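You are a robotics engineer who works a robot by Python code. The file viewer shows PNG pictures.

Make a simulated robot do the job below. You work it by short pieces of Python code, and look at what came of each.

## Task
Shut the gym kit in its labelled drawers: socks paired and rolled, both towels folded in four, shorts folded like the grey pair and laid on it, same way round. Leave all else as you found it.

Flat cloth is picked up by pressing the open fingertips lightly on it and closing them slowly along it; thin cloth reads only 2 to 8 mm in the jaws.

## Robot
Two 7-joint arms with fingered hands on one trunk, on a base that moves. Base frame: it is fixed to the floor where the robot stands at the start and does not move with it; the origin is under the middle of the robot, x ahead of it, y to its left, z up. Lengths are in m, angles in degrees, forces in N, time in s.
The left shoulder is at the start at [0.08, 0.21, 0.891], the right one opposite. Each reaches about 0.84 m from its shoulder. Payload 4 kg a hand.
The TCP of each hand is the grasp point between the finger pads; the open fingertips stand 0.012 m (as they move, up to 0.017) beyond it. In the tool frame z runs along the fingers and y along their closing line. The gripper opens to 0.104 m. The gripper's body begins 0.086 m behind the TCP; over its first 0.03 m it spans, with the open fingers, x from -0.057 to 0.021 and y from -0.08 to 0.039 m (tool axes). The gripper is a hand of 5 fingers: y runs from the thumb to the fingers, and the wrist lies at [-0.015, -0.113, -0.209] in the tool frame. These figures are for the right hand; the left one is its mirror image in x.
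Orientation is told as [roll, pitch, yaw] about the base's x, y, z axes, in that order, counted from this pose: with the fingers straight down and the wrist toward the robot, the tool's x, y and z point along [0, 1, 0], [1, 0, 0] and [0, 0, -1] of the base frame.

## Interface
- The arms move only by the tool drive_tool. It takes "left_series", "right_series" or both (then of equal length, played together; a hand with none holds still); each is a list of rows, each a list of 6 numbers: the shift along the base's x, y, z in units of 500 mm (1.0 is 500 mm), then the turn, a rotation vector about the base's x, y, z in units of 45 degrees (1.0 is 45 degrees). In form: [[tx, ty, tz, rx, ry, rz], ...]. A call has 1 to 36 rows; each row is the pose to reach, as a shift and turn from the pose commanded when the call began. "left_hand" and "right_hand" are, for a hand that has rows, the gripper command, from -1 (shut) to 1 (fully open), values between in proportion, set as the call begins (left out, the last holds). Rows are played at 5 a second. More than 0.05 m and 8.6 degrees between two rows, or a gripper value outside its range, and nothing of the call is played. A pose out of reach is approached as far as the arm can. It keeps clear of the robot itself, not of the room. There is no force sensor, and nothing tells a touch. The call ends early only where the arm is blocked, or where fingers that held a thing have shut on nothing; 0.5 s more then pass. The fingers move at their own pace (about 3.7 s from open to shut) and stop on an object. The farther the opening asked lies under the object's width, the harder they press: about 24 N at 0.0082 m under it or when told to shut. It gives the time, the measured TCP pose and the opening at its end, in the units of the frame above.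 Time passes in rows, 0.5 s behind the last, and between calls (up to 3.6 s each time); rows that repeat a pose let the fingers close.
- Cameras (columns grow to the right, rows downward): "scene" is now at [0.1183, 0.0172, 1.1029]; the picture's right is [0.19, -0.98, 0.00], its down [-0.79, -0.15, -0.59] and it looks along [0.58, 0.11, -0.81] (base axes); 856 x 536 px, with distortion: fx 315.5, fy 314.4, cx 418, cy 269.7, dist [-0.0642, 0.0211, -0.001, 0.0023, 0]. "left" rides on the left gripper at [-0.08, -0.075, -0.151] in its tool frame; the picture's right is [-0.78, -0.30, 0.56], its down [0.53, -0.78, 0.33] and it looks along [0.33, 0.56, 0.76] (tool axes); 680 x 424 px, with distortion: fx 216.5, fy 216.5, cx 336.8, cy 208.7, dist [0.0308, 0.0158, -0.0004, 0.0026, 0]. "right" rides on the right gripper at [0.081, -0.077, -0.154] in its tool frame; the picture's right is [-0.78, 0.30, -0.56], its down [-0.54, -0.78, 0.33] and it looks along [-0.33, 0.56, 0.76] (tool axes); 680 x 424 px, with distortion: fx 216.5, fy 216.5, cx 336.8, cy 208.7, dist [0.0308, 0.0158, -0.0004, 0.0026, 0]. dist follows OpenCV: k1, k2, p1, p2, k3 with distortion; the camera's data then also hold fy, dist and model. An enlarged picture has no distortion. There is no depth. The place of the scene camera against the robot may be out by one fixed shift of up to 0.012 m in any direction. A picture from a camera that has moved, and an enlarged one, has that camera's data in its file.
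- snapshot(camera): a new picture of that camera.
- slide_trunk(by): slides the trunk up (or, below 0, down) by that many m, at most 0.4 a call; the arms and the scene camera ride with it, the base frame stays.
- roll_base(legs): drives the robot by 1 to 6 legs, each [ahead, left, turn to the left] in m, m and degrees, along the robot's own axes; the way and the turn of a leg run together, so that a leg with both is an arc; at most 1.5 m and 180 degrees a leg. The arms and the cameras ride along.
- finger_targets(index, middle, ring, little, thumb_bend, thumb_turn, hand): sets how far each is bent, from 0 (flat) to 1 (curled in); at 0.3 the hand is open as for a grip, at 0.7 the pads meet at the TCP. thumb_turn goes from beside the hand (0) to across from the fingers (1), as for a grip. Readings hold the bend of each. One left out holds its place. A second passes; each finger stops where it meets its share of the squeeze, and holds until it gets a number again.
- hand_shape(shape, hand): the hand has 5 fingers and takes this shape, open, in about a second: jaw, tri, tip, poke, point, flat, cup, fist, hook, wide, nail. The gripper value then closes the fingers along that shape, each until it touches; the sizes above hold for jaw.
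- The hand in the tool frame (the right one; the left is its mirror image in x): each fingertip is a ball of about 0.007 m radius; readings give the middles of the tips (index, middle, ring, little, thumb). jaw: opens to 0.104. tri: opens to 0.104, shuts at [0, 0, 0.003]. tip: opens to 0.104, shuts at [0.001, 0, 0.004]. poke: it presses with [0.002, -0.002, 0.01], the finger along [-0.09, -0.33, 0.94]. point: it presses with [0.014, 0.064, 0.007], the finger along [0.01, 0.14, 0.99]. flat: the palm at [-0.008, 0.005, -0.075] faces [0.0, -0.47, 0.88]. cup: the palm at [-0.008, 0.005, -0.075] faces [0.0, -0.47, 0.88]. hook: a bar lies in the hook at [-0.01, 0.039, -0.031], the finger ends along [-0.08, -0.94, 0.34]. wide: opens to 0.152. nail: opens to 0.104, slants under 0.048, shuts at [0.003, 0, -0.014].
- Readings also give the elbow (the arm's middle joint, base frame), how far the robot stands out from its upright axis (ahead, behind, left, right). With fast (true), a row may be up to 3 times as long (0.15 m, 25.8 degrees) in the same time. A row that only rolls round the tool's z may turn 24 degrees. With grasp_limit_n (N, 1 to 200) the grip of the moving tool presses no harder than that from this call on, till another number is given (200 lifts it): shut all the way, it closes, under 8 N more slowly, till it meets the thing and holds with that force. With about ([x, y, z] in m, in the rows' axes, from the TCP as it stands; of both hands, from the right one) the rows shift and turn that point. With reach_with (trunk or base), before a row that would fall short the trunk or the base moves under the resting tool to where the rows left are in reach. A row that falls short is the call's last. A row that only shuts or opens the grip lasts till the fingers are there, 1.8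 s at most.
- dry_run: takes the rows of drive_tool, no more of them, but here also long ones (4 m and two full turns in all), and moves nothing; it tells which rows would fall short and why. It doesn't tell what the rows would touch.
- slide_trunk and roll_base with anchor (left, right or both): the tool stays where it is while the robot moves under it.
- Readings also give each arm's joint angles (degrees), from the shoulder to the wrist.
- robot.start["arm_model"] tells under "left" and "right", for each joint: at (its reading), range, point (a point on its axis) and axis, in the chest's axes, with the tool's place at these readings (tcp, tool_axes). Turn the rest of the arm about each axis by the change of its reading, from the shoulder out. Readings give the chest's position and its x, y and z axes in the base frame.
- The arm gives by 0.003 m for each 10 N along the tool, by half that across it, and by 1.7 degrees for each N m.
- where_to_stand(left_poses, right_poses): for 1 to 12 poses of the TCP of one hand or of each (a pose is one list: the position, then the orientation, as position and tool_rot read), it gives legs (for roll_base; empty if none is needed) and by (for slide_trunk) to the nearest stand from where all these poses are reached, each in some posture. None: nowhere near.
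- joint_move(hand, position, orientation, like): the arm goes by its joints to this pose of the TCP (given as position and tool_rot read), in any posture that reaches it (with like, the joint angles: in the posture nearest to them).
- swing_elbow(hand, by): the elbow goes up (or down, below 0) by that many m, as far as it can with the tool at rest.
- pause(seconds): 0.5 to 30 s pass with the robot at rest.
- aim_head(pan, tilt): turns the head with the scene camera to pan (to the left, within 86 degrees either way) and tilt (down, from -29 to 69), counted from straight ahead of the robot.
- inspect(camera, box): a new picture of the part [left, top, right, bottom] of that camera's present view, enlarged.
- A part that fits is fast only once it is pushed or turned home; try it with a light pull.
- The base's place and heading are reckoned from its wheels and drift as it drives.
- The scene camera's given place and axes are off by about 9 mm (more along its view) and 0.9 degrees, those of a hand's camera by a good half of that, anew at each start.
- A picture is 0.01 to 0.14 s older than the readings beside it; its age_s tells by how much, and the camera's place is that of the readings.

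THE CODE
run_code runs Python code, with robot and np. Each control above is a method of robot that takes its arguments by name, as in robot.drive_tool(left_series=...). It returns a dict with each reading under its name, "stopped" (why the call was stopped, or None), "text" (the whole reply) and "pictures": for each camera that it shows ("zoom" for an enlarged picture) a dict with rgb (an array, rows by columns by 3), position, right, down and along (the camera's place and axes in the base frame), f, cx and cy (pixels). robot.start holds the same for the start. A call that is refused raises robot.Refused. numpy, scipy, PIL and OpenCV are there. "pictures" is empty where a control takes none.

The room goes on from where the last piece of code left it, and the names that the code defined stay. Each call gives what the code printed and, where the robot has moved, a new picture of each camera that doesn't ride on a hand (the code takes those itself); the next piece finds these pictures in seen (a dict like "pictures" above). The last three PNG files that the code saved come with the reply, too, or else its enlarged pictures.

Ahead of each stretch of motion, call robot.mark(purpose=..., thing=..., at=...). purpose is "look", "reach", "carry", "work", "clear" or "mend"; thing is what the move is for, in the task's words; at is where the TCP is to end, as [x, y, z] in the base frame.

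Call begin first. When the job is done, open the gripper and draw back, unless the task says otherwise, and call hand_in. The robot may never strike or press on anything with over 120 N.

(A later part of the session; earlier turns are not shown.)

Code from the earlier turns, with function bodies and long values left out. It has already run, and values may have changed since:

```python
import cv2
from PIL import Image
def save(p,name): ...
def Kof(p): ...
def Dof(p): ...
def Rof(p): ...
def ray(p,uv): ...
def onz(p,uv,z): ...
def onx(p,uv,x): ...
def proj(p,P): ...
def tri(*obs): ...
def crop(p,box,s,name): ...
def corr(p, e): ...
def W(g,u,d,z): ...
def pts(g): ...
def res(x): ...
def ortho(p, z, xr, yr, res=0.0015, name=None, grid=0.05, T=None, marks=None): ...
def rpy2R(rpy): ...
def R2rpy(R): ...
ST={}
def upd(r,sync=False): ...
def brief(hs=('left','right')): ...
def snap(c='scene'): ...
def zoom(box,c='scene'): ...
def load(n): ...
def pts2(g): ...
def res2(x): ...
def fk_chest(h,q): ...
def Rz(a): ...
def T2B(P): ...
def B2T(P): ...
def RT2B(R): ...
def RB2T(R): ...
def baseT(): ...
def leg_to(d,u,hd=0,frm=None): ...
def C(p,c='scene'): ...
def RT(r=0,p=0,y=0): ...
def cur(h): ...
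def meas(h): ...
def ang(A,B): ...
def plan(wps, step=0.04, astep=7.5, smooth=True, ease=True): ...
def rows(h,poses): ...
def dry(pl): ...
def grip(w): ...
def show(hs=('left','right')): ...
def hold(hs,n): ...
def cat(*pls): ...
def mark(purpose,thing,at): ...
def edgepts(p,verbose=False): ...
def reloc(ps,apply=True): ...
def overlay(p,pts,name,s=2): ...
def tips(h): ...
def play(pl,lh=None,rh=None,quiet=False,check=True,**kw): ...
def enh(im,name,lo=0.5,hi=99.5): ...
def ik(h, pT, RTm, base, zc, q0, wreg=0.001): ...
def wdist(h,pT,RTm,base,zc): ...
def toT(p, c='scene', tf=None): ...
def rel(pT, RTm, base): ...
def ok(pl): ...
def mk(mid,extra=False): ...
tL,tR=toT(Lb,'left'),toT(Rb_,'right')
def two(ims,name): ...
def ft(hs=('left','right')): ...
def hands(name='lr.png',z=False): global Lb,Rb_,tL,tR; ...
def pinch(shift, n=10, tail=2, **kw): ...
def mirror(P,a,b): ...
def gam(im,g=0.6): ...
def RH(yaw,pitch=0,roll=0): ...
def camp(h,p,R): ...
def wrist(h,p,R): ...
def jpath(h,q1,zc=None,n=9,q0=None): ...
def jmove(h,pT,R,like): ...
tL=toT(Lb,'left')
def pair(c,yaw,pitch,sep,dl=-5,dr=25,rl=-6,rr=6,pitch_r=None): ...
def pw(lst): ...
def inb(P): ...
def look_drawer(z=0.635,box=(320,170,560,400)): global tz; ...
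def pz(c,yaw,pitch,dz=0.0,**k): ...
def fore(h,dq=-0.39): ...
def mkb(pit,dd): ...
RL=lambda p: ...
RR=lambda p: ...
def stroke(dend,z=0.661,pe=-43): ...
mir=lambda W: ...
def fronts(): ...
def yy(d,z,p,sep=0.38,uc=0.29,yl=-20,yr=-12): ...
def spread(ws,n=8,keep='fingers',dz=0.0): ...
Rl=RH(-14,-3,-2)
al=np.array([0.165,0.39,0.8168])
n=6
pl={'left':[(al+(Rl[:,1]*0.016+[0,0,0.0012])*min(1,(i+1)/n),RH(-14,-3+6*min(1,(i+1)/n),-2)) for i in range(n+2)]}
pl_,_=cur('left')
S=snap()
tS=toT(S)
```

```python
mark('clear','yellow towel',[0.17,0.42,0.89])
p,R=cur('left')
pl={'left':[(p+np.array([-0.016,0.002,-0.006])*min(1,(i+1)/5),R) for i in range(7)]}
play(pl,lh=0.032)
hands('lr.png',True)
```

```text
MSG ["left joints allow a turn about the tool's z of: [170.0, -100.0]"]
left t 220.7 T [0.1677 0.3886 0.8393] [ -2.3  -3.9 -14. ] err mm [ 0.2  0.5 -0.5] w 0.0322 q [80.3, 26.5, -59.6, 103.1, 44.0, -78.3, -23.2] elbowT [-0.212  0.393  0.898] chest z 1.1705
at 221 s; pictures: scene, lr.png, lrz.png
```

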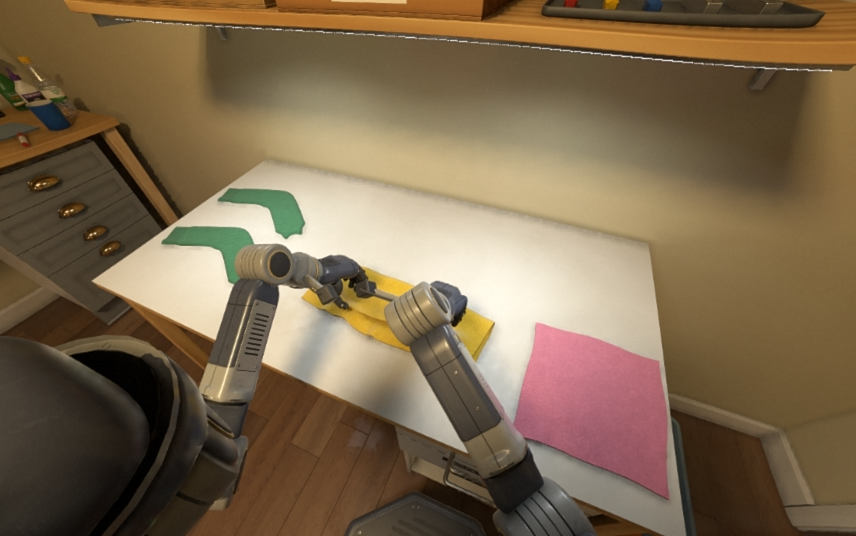

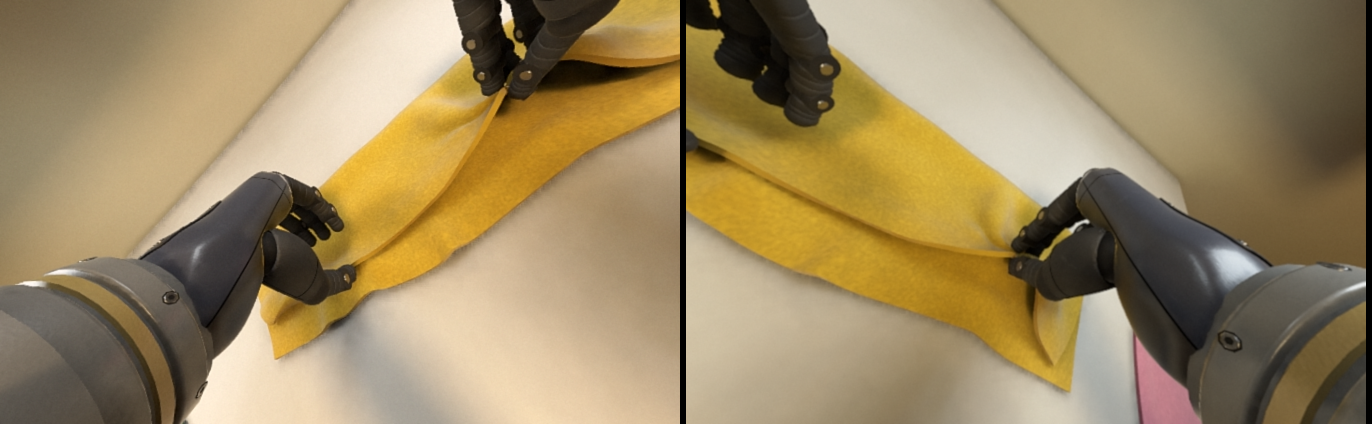

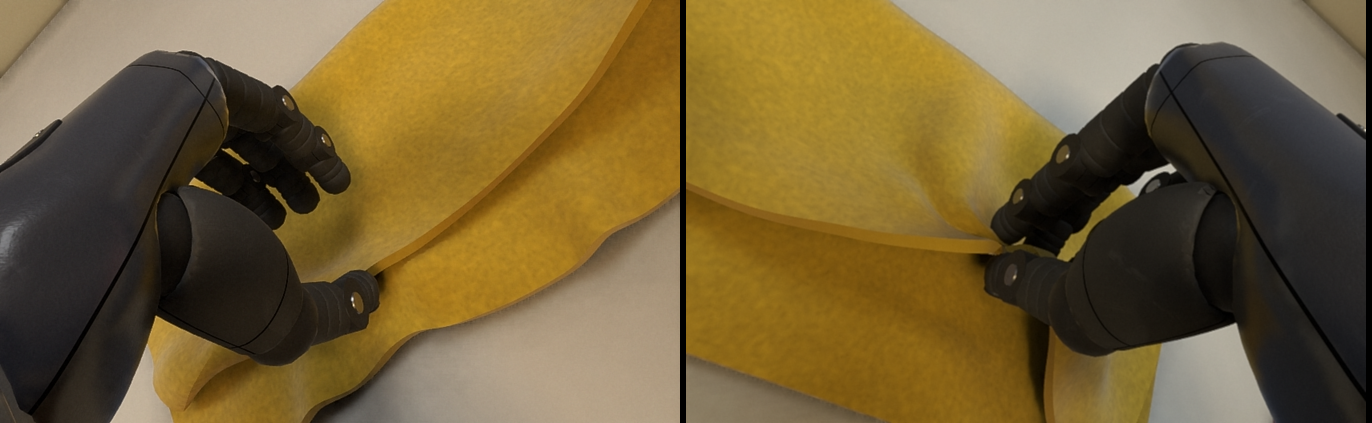

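```python
mark('work','yellow towel',[0.125,0.203,0.842])
pl=plan({'left':[([0.155,0.41,0.875],RH(-14,-4,-2)),([0.14,0.44,0.90],RH(-14,-8,-2))],
         'right':[([0.155,0.20,0.853],RH(0,-16,2),0.01),([0.125,0.203,0.842],RH(2,-30,2),0.01)]},step=0.03)
print(len(pl['left']),ok(pl))
print(min(np.linalg.norm(camp('left',*a)-camp('right',*b)) for a,b in zip(pl['left'],pl['right'])))
```

```text
7 7 rows: every row is in reach
0.06689135242612954
at 221 s; pictures: scene
```

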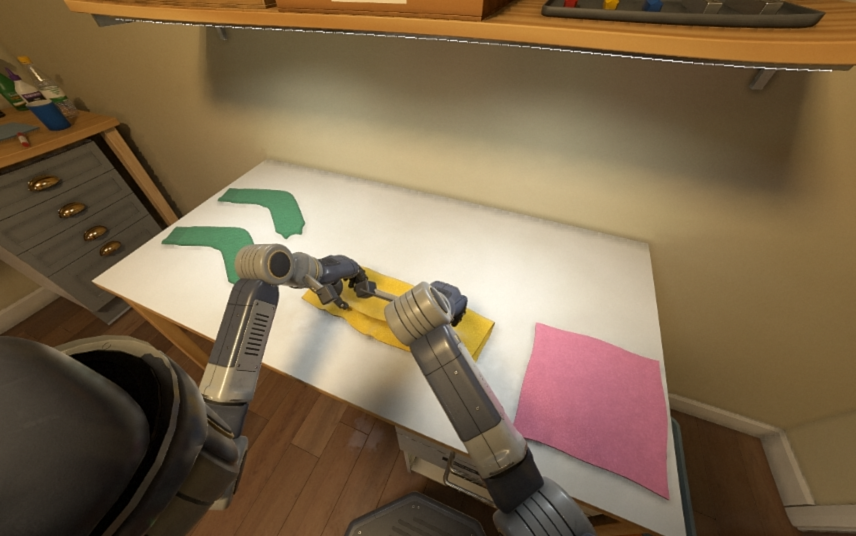

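```python
play(pl)
hands('lr.png')
two([ortho(tL,0.808,(0.02,0.36),(0.02,0.6),0.001,'a.png')*0+np.array(Image.open('a.png')),ortho(tR,0.808,(0.02,0.36),(0.02,0.6),0.001,'b.png')*0+np.array(Image.open('b.png'))],'o.png')
hands('lr.png')
```

```text
MSG ["left joints allow a turn about the tool's z of: [170.0, -90.0]", "right joints allow a turn about the tool's z of: [120.0, -270.0]"]
left t 222.7 T [0.1398 0.4411 0.8996] [ -1.9  -7.8 -14.1] err mm [-0.2  1.1 -0.4] w 0.0322 q [85.6, 32.5, -51.3, 106.1, 55.6, -85.8, -27.6] elbowT [-0.22   0.418  0.911] chest z 1.1705
right t 222.7 T [0.1249 0.2036 0.8415] [  2.1 -30.    2.2] err mm [-0.1  0.6 -0.5] w 0.0 q [-50.3, 17.3, -21.0, 87.0, -55.4, -75.3, 70.6] elbowT [-0.167 -0.102  0.879] chest z 1.1705
at 223 s; pictures: scene, b.png, o.png, lr.png
```

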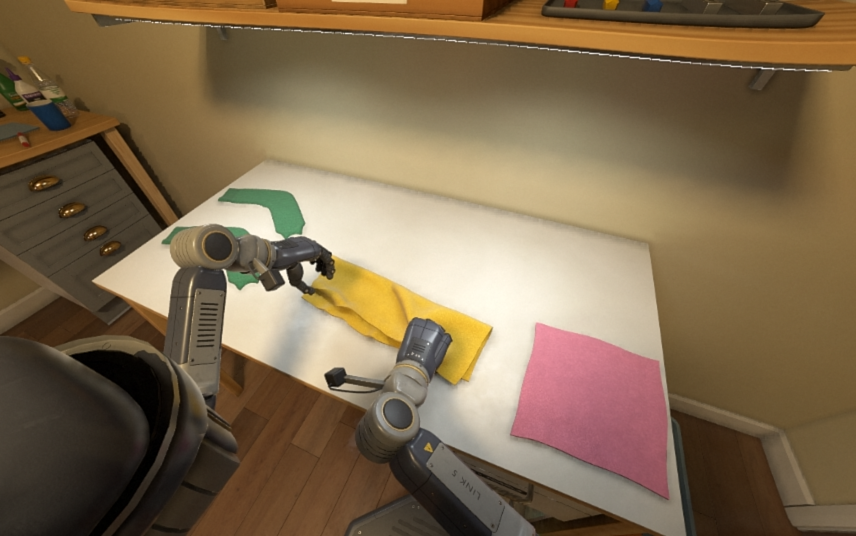

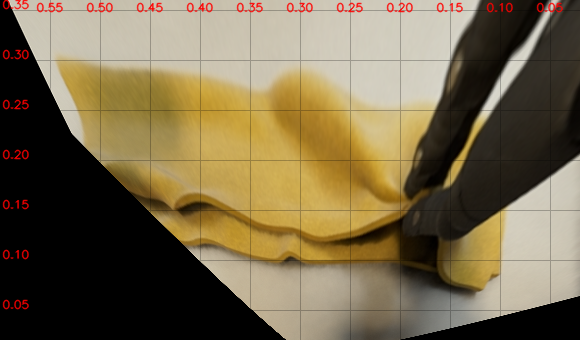

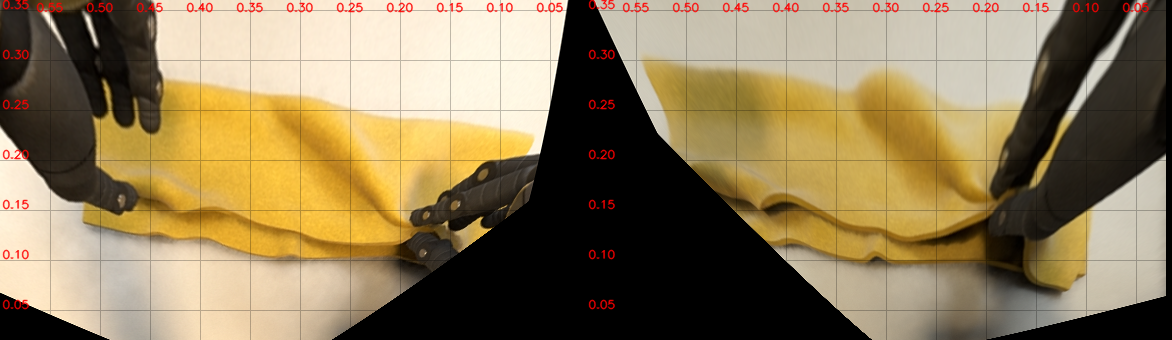

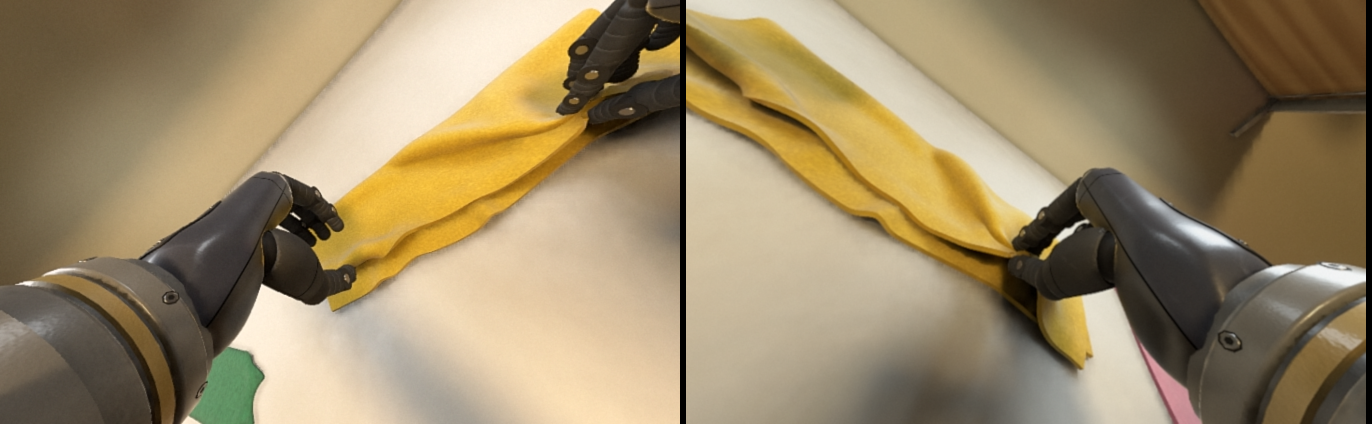

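```python
mark('clear','yellow towel',[0.10,0.19,0.86])
p,R=cur('right')
pl=cat({'right':[(p+np.array([-0.003,0,-0.002]),R),(p+np.array([-0.006,0,-0.004]),R)]}) if False else {'right':[(p+np.array([-0.007,0,-0.004])*min(1,(i+1)/2)+np.array([-0.002,0,0.001])*max(0,i-3),R) for i in range(8)]}
play(pl,rh=0.035)
hands('lr.png')
```

```text
MSG ["right joints allow a turn about the tool's z of: [130.0, -270.0]"]
right t 224.5 T [0.1102 0.2027 0.8414] [  2.1 -29.9   2.2] err mm [ 0.2 -0.3 -0.6] w 0.0363 q [-51.5, 16.3, -21.7, 88.3, -56.2, -77.3, 71.4] elbowT [-0.17  -0.106  0.877] chest z 1.1705
at 225 s; pictures: scene, lr.png
```

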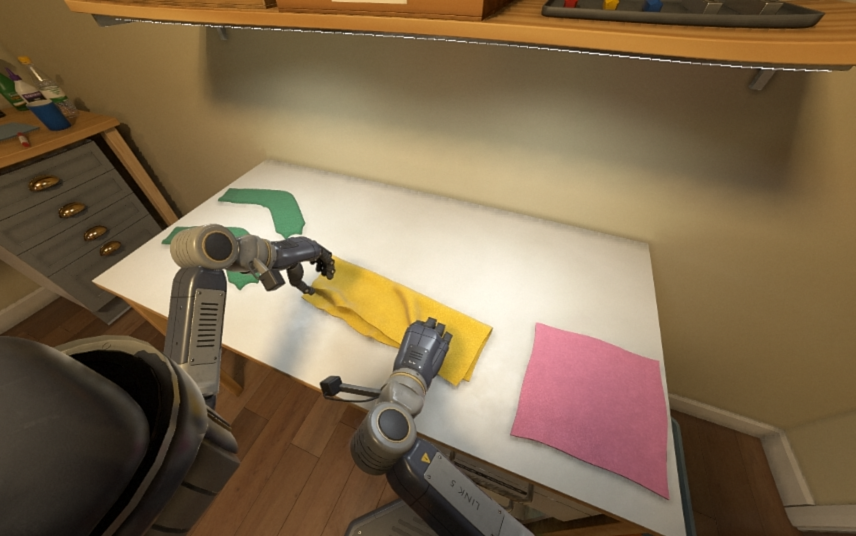

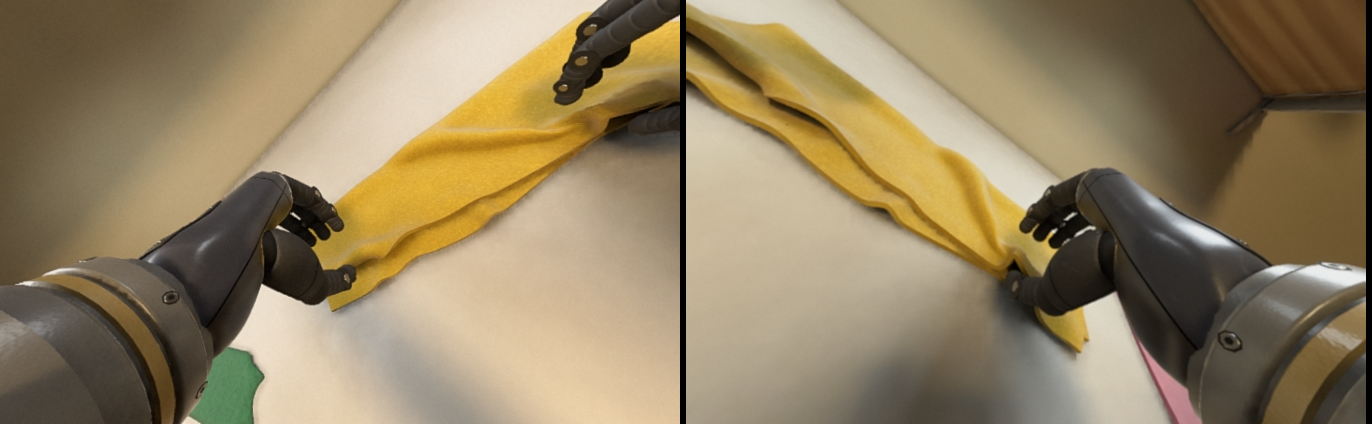

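```python
S=snap(); tS=toT(S)
raw=ortho(tS,0.804,(-0.05,0.35),(-0.32,0.1),0.0005,'o.png')
hsv=cv2.cvtColor(raw,cv2.COLOR_RGB2HSV).astype(int); r_=raw.astype(int)
m=((r_[...,0]-r_[...,1])>45)&(r_[...,2]>r_[...,1]-5)
n,lab,stt,cen=cv2.connectedComponentsWithStats(m.astype(np.uint8)); m=lab==(1+np.argmax(stt[1:,4]))
for u in [-0.015,-0.03,-0.06,-0.13,-0.2,-0.225,-0.24]:
    c=int((0.1-u)/0.0005); rr=np.where(m[:,c])[0]; print(u,round(0.35-rr.max()*0.0005,4),round(0.35-rr.min()*0.0005,4),'mid',round(0.35-(rr.max()+rr.min())/2*0.0005,4))
for d in [0.04,0.1,0.15,0.2,0.26]:
    r=int((0.35-d)/0.0005); cc=np.where(m[r])[0]; print(d,round(0.1-cc.min()*0.0005,4),round(0.1-cc.max()*0.0005,4))
```

```text
-0.015 0.0265 0.2775 mid 0.152
-0.03 0.0295 0.2765 mid 0.153
-0.06 0.0315 0.2765 mid 0.154
-0.13 0.029 0.281 mid 0.155
-0.2 0.027 0.2725 mid 0.1497
-0.225 0.0235 0.2705 mid 0.147
-0.24 0.0215 0.2705 mid 0.146
0.04 -0.0015 -0.2475
0.1 -0.003 -0.2525
0.15 -0.005 -0.259
0.2 -0.0095 -0.258
0.26 -0.0075 -0.255
at 225 s; pictures: o.png
```

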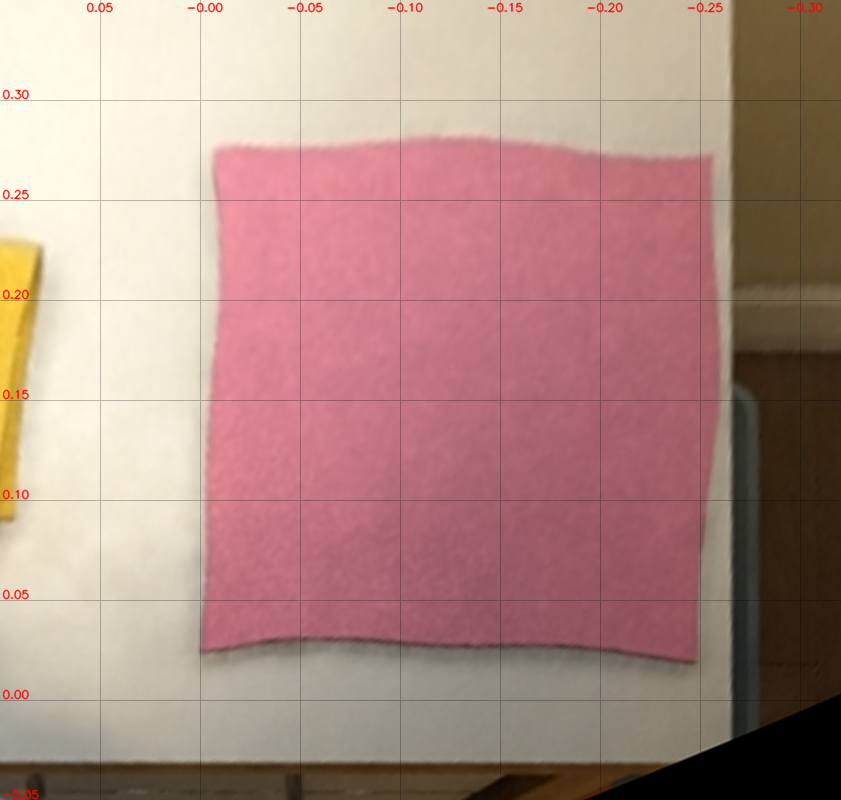

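```python
ft()
print({k:ST[k] for k in ST if 'tip' in k})
PL=(np.array([0.152,-0.035,0.812]),RH(-6,-3,-5)); PR=(np.array([0.147,-0.226,0.812]),RH(3,-3,5))
print('cam gap',np.linalg.norm(camp('left',*PL)-camp('right',*PR)))
up=np.array([0,0,0.022])
pl=plan({'right':[([0.08,0.20,0.842],RH(2,-30,2),0.015),([0.08,0.15,0.885],RH(2,-22,2)),([0.135,-0.17,0.88],RH(3,-6,4)),(PR[0]+up,PR[1])],
         'left':[([0.135,0.435,0.903],RH(-14,-8,-2)),([0.13,0.39,0.905],RH(-13,-8,-3)),([0.145,0.06,0.885],RH(-9,-4,-4)),(PL[0]+up,PL[1])]},step=0.045)
print(ok(pl)); print(min(np.linalg.norm(camp('left',*a)-camp('right',*b)) for a,b in zip(pl['left'],pl['right'])))
for h,P in (('left',PL),('right',PR)):
    print(ik(h,P[0],P[1],baseT(),1.1705,ST[h+'_joints'] if h+'_joints' in ST else [0]*7))
print(list(ST.keys()))
```

```text
left tips [[0.1604, 0.4295, 0.8991], [0.1659, 0.4465, 0.8978], [0.168, 0.4617, 0.902], [0.1723, 0.476, 0.914], [0.1164, 0.4464, 0.8937]] bend [0.57, 0.57, 0.58, 0.58, 0.58, 1.0]
right tips [[0.1326, 0.2096, 0.8505], [0.1345, 0.1933, 0.8504], [0.1339, 0.1752, 0.8526], [0.1307, 0.1606, 0.8645], [0.0886, 0.2023, 0.8261]] bend [0.57, 0.56, 0.56, 0.56, 0.55, 1.0]
{'left_fingertips': [[-0.006, 0.0225, 0.0038], [0.0119, 0.0236, 0.0047], [0.027, 0.0225, -0.0002], [0.0415, 0.0249, -0.0125], [-0.0002, -0.0246, 0.0026]], 'right_fingertips': [[0.0059, 0.0241, 0.0036], [-0.0105, 0.0252, 0.0037], [-0.0284, 0.0251, 0.0005], [-0.0425, 0.0278, -0.0122], [0.0003, -0.0264, 0.0025]]}
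cam gap 0.07079687959247324
16 rows: every row is in reach
0.07079687959247316
(array([-36.,  21., -12.,  91., -19., -79.,  43.]), 0.0, array([-0.143,  0.218,  0.884]))
(array([ 15.,   5.,  10., 110.,  21., -81., -24.]), 0.0, array([-0.213, -0.15 ,  0.87 ]))
['stopped', 't', 'left_position', 'left_tool_rot', 'left_gripper_width', 'left_shape', 'left_bend', 'left_fingertips', 'left_joint angles', 'left_elbow', 'right_position', 'right_tool_rot', 'right_gripper_width', 'right_shape', 'right_bend', 'right_fingertips', 'right_joint angles', 'right_elbow', 'trunk travel left (down, up)', 'robot x, y, heading', 'stands out', 'chest position', 'chest axes', 'head pan, tilt', "right joints allow a turn about the tool's z of", 'right hand out of reach, approached as far as the arm can', "left joints allow a turn about the tool's z of"]
at 225 s; pictures: scene
```

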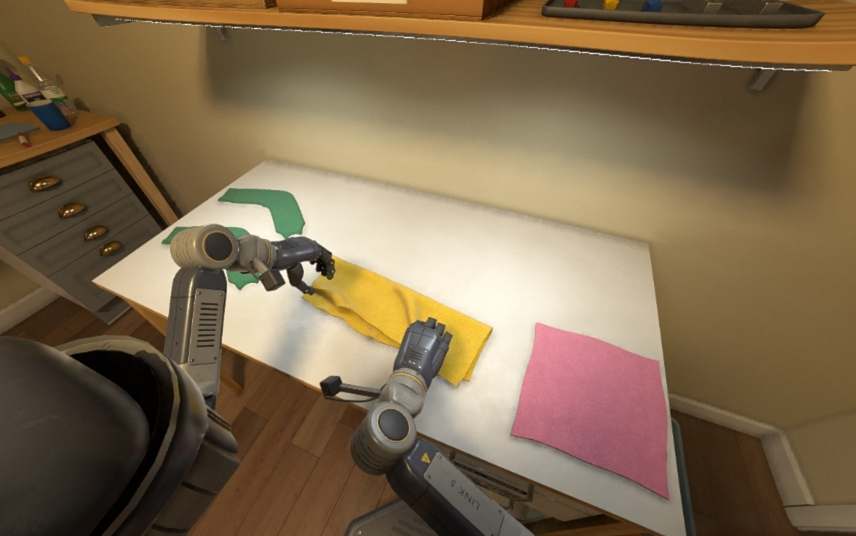

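```python
mark('reach','pink towel',PL[0])
play(pl,lh=0.04,rh=0.04)
hands('lr.png'); ft()
S=snap(); tS=toT(S); ortho(tS,0.806,(-0.05,0.4),(-0.3,0.65),0.001,'o.png');
for nm,t_ in (('a.png',tL),('b.png',tR)): ortho(t_,0.804,(-0.02,0.33),(-0.3,0.05),0.0007,nm)
two([np.array(Image.open('a.png')),np.array(Image.open('b.png'))],'ab.png')
Image.open('o.png').save('o.png'); hands('lr.png'); Image.open('ab.png').save('ab.png')
```

```text
MSG ["left joints allow a turn about the tool's z of: [220.0, -60.0]", "right joints allow a turn about the tool's z of: [140.0, -200.0]"]
right t 228.9 T [ 0.1474 -0.2261  0.8339] [ 5.1 -3.   3.1] err mm [ 0.4 -0.1 -0.1] w 0.04 q [-0.5, 7.4, 27.5, 113.0, 19.7, -86.1, -24.8] elbowT [-0.196 -0.144  0.87 ] chest z 1.1698
left t 228.9 T [ 0.152  -0.0349  0.8339] [-5. -3. -6.] err mm [ 0.   0.1 -0.1] w 0.0406 q [-0.9, 37.3, -64.8, 94.0, 0.8, -86.4, 63.8] elbowT [-0.042  0.282  0.926] chest z 1.1698
left tips [[0.1783, -0.0443, 0.8312], [0.1801, -0.0271, 0.8306], [0.1822, -0.0115, 0.8335], [0.1862, 0.0058, 0.844], [0.1244, -0.0327, 0.8287]] bend [0.54, 0.54, 0.54, 0.55, 0.54, 1.0]
right tips [[0.1745, -0.2181, 0.8325], [0.1753, -0.2349, 0.8305], [0.176, -0.2524, 0.8324], [0.178, -0.2685, 0.8436], [0.1197, -0.2272, 0.8292]] bend [0.54, 0.55, 0.55, 0.55, 0.54, 1.0]
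at 229 s; pictures: scene, o.png, lr.png, ab.png
```

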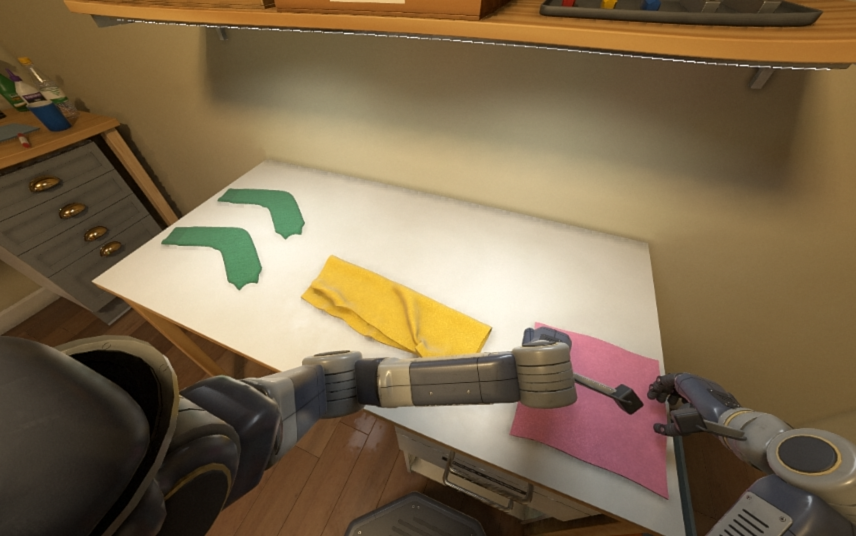

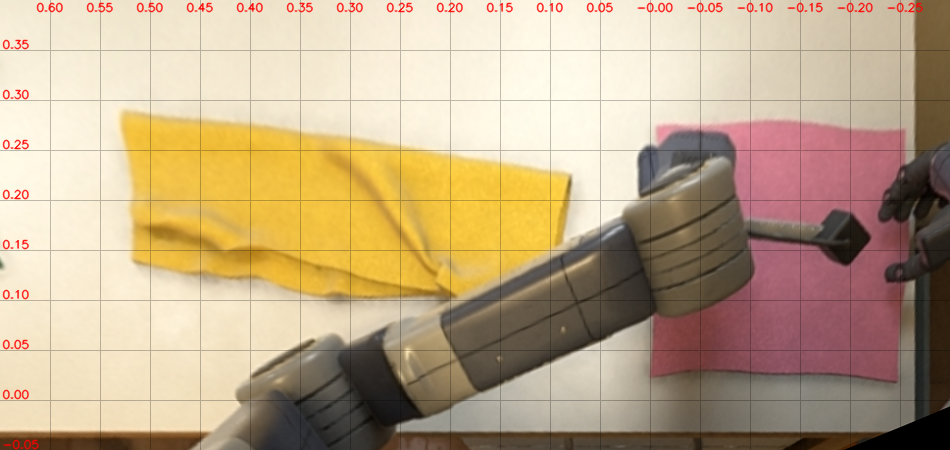

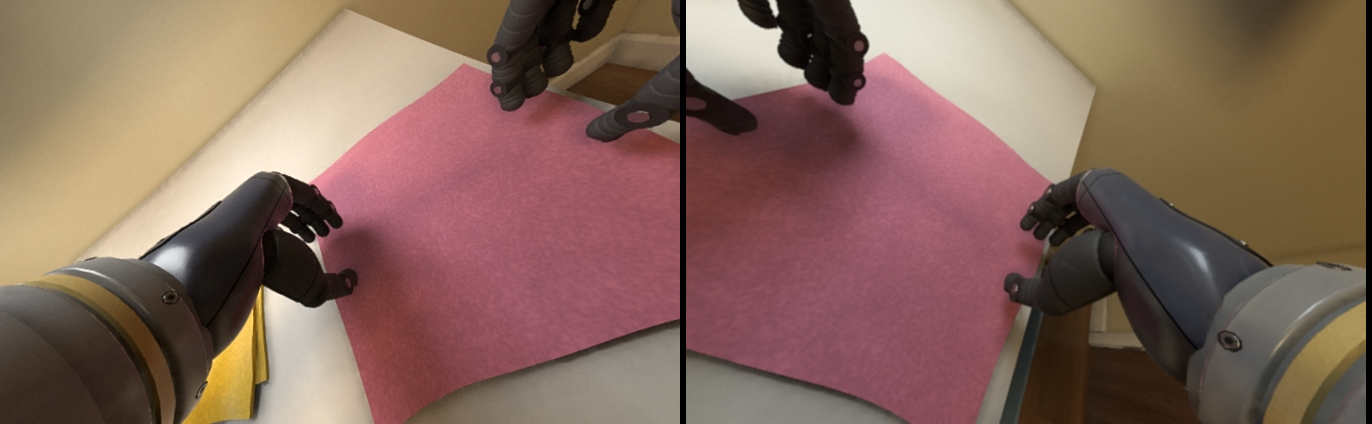

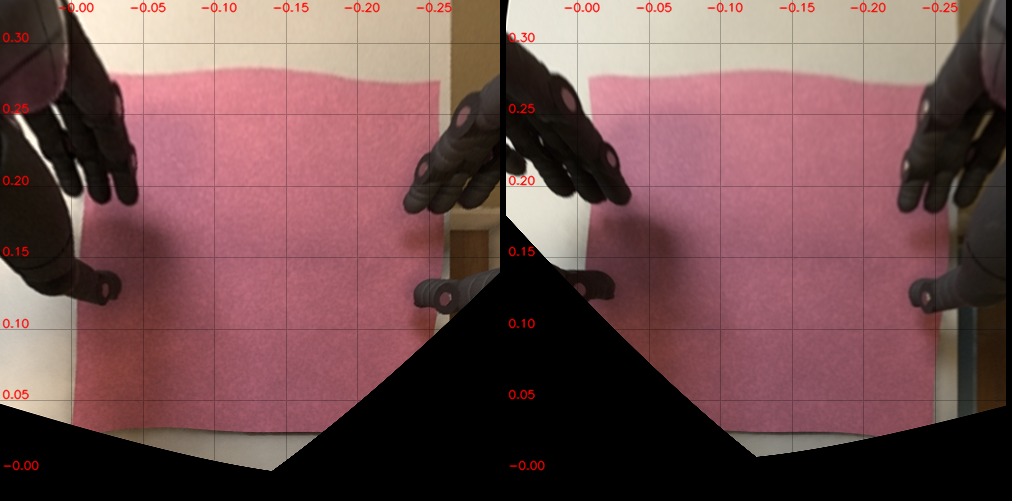

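```python
PL=(np.array([0.1525,-0.036,0.812]),RH(-5,-1.8,-4)); PR=(np.array([0.1475,-0.225,0.812]),RH(2,-2,4))
play(plan({'left':[(PL[0],PL[1],0.008)],'right':[(PR[0],PR[1],0.008)]}),quiet=True)
pinch({'left':[0,0,0],'right':[0,0,0]},n=8,tail=1,quiet=True)
mark('work','pink towel',[0.15,-0.036,0.85])
play(plan({'left':[(PL[0]+[0,0.001,0.035],None,0.012)],'right':[(PR[0]+[0,-0.001,0.035],None,0.012)]}))
hands('lr.png',True); ft()
```

```text
MSG ["left joints allow a turn about the tool's z of: [210.0, -60.0]", "right joints allow a turn about the tool's z of: [140.0, -200.0]"]
MSG ["left joints allow a turn about the tool's z of: [210.0, -60.0]", "right joints allow a turn about the tool's z of: [140.0, -200.0]"]
MSG ["left joints allow a turn about the tool's z of: [210.0, -50.0]", "right joints allow a turn about the tool's z of: [130.0, -200.0]"]
left t 235.0 T [ 0.1526 -0.0352  0.8472] [-3.9 -1.7 -5.3] err mm [ 0.1 -0.2  0.2] w 0.0 q [-3.4, 39.6, -62.1, 93.8, 2.6, -90.4, 63.2] elbowT [-0.032  0.273  0.933] chest z 1.1698
right t 235.0 T [ 0.1472 -0.2266  0.8471] [ 4.1 -1.9  2.1] err mm [-0.3 -0.6  0.1] w 0.0 q [-0.6, 9.7, 26.6, 114.5, 16.5, -89.6, -22.9] elbowT [-0.185 -0.144  0.871] chest z 1.1698
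left tips [[0.1536, -0.0426, 0.8445], [0.1549, -0.0255, 0.8439], [0.1547, -0.0086, 0.8457], [0.1583, 0.009, 0.8558], [0.152, -0.034, 0.8465]] bend [0.7, 0.71, 0.72, 0.72, 0.73, 1.0]
right tips [[0.146, -0.2203, 0.8449], [0.1501, -0.2329, 0.8417], [0.1475, -0.2541, 0.8453], [0.1501, -0.2691, 0.8561], [0.1407, -0.2257, 0.8458]] bend [0.71, 0.71, 0.72, 0.72, 0.68, 1.0]
at 235 s; pictures: scene, lr.png, lrz.png
```

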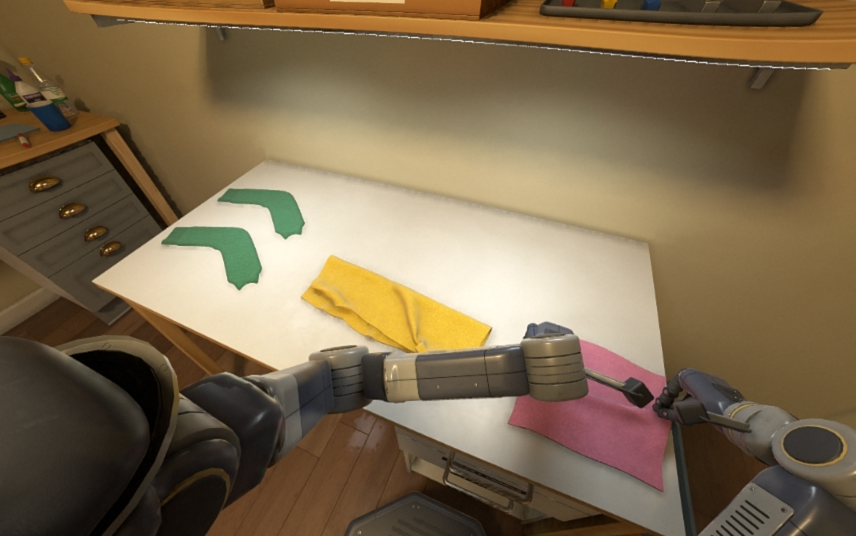

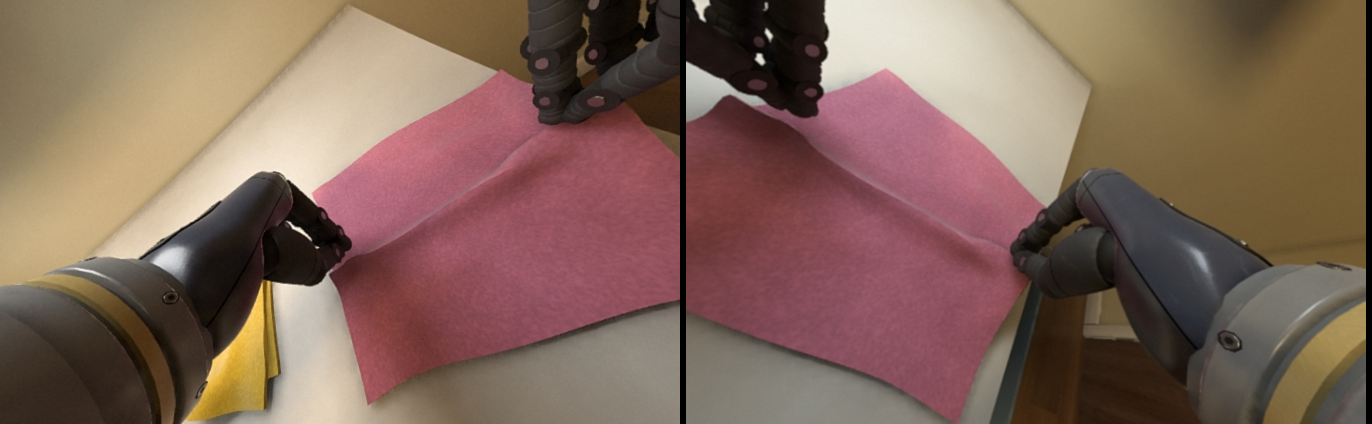

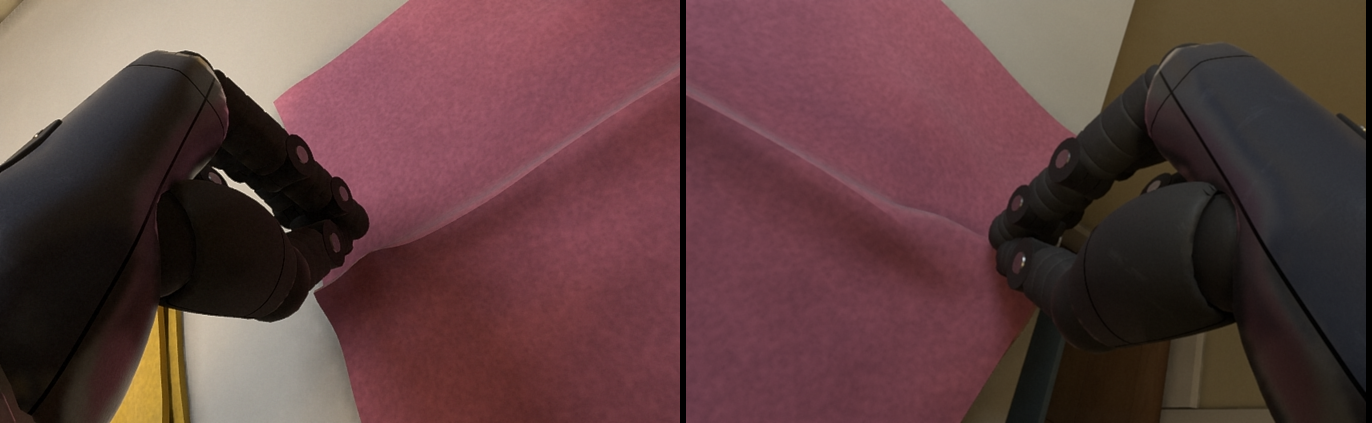

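```python
for nm,t_ in (('a.png',tL),('b.png',tR)): ortho(t_,0.804,(-0.02,0.33),(-0.3,0.05),0.0005,nm)
two([np.array(Image.open('a.png')),np.array(Image.open('b.png'))],'ab.png')
two([zoom([200,60,600,424],'left')['rgb'],zoom([0,40,400,404],'right')['rgb']],'lrz.png')
```

```text
at 235 s; pictures: b.png, ab.png, lrz.png
```

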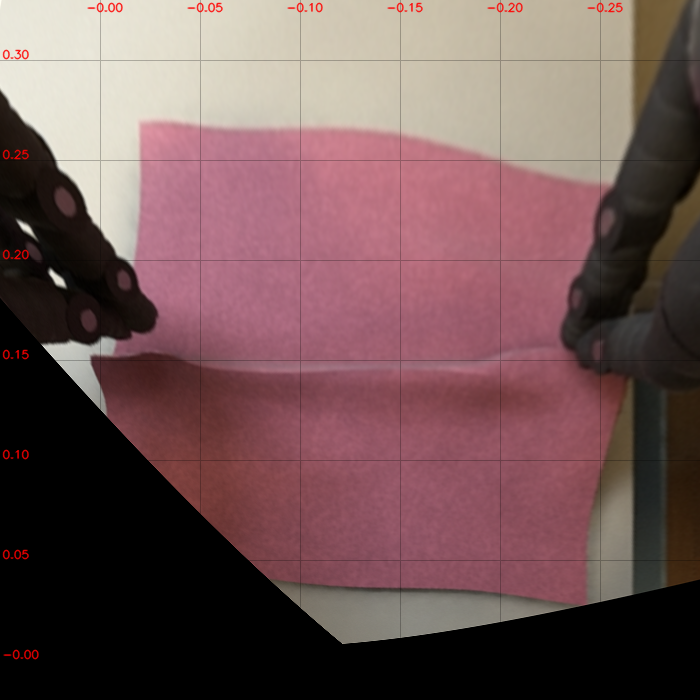

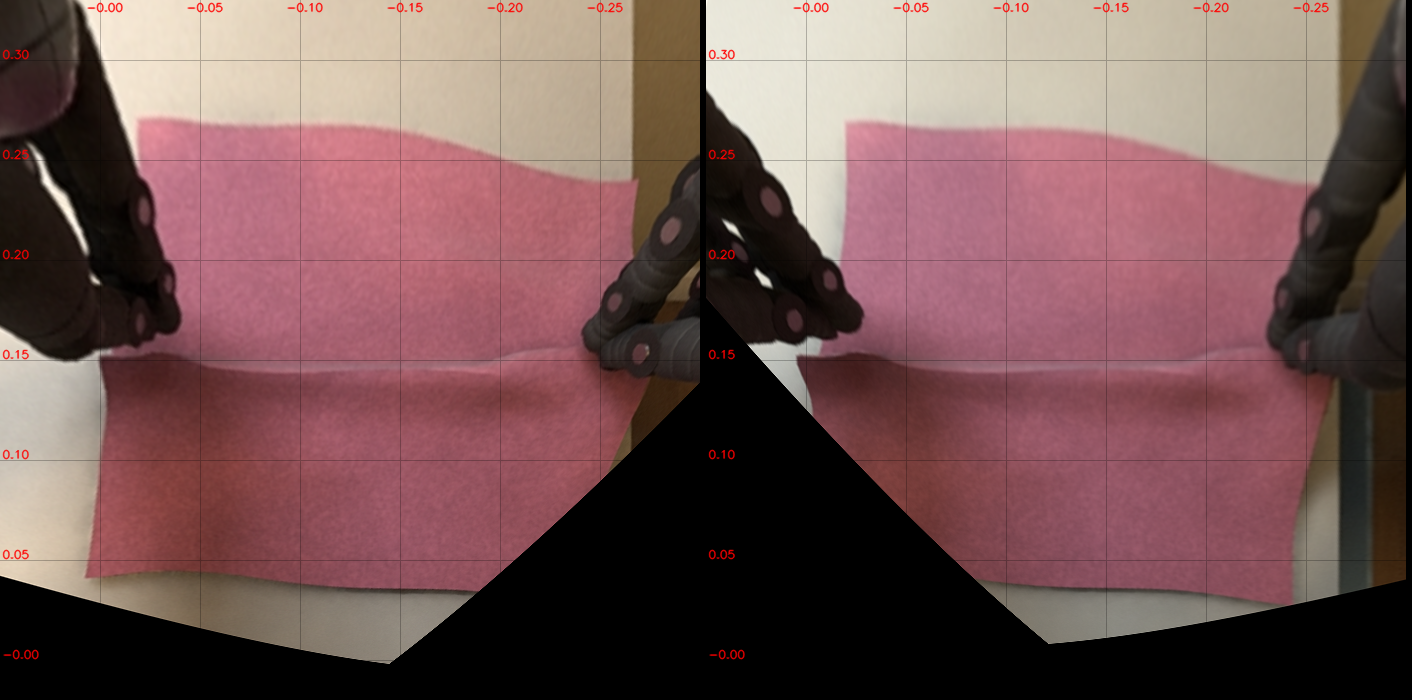

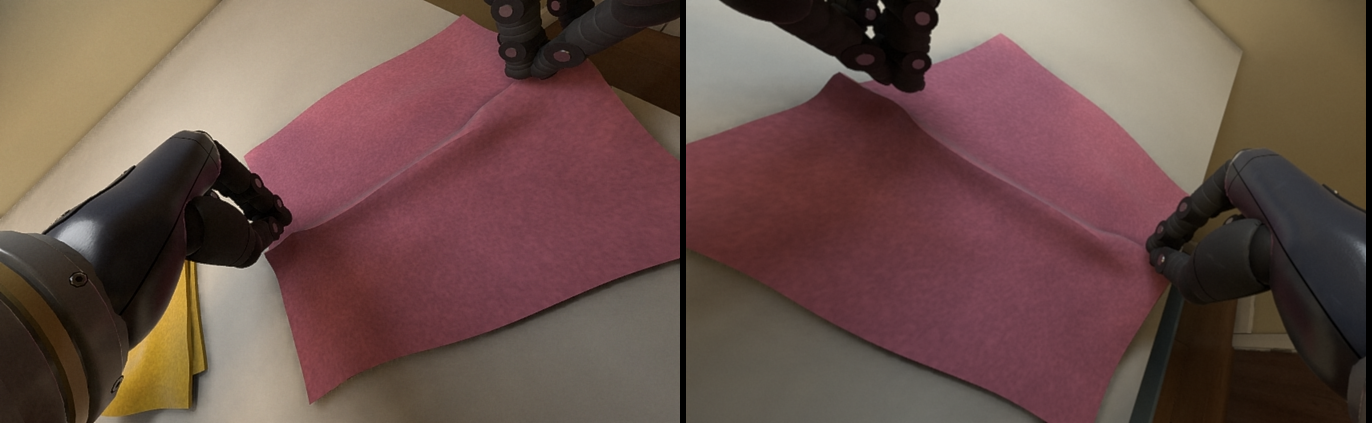

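```python
two([zoom([470,50,680,200],'left')['rgb'],zoom([0,40,210,190],'right')['rgb']],'lrz.png')
z=zoom([600,330,740,470]); Image.fromarray(z['rgb']).save('z.png')
```

```text
at 235 s; pictures: lrz.png, z.png
```

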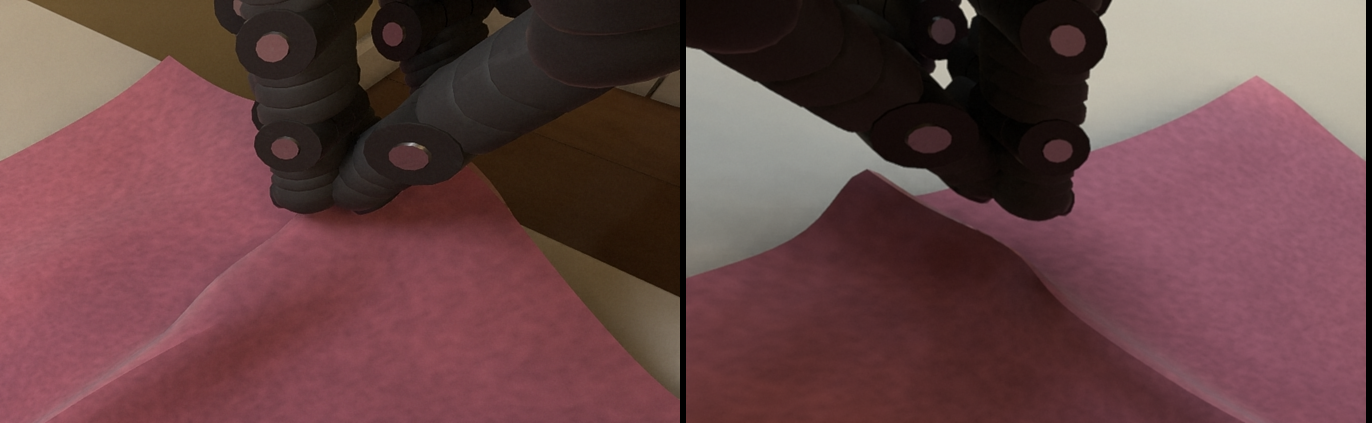

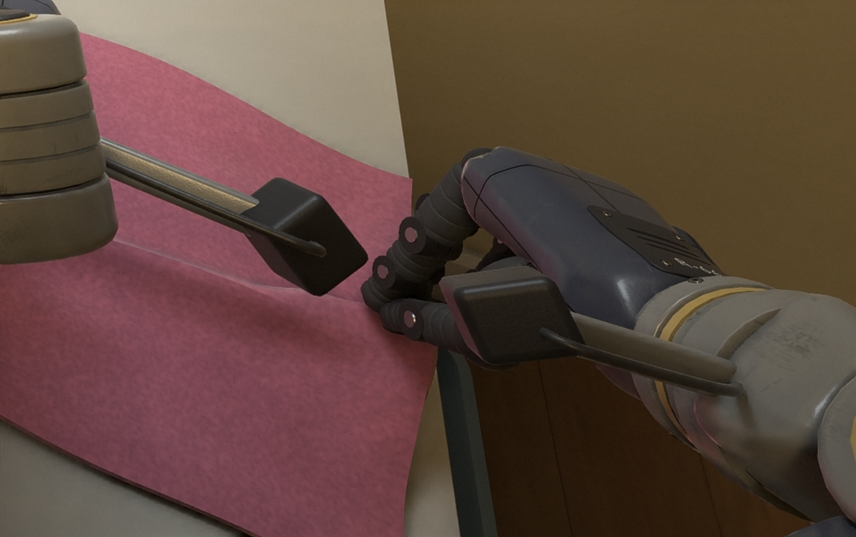

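```python
mark('mend','pink towel',[0.155,-0.04,0.811])
pl=plan({'left':[([0.155,-0.04,0.834],RH(-5,-1.8,-3),0.002)],'right':[([0.147,-0.226,0.828],RH(2,-2,3),0.002)]},ease=False)
play(pl,lh=0.066,rh=0.066)
hands('lr.png'); ft()
for nm,t_ in (('a.png',tL),('b.png',tR)): ortho(t_,0.804,(-0.02,0.33),(-0.3,0.05),0.0005,nm)
two([np.array(Image.open('a.png')),np.array(Image.open('b.png'))],'ab.png'); hands('lr.png')
```

```text
MSG ["left joints allow a turn about the tool's z of: [210.0, -50.0]", "right joints allow a turn about the tool's z of: [130.0, -60.0]"]
left t 237.5 T [ 0.155 -0.04   0.834] [-3.2 -1.9 -5.3] err mm [ 0. -0.  0.] w 0.0672 q [-3.9, 39.7, -63.7, 91.1, 2.1, -88.3, 64.6] elbowT [-0.032  0.272  0.934] chest z 1.1706
right t 237.5 T [ 0.1465 -0.2261  0.8273] [ 3.3 -2.1  2.2] err mm [-0.5 -0.1 -0.7] w 0.0634 q [-1.4, 6.4, 26.1, 113.0, 16.9, -84.4, -23.2] elbowT [-0.202 -0.143  0.871] chest z 1.1706
left tips [[0.1941, -0.0493, 0.8315], [0.1957, -0.0329, 0.8305], [0.1976, -0.0166, 0.8338], [0.1982, -0.0008, 0.8438], [0.1142, -0.0363, 0.8298]] bend [0.44, 0.44, 0.45, 0.46, 0.44, 0.99]
right tips [[0.1848, -0.2185, 0.8247], [0.1868, -0.2349, 0.8241], [0.188, -0.2531, 0.8266], [0.19, -0.2667, 0.8385], [0.106, -0.2278, 0.8232]] bend [0.45, 0.45, 0.45, 0.44, 0.47, 0.99]
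at 237 s; pictures: scene, b.png, ab.png, lr.png
```

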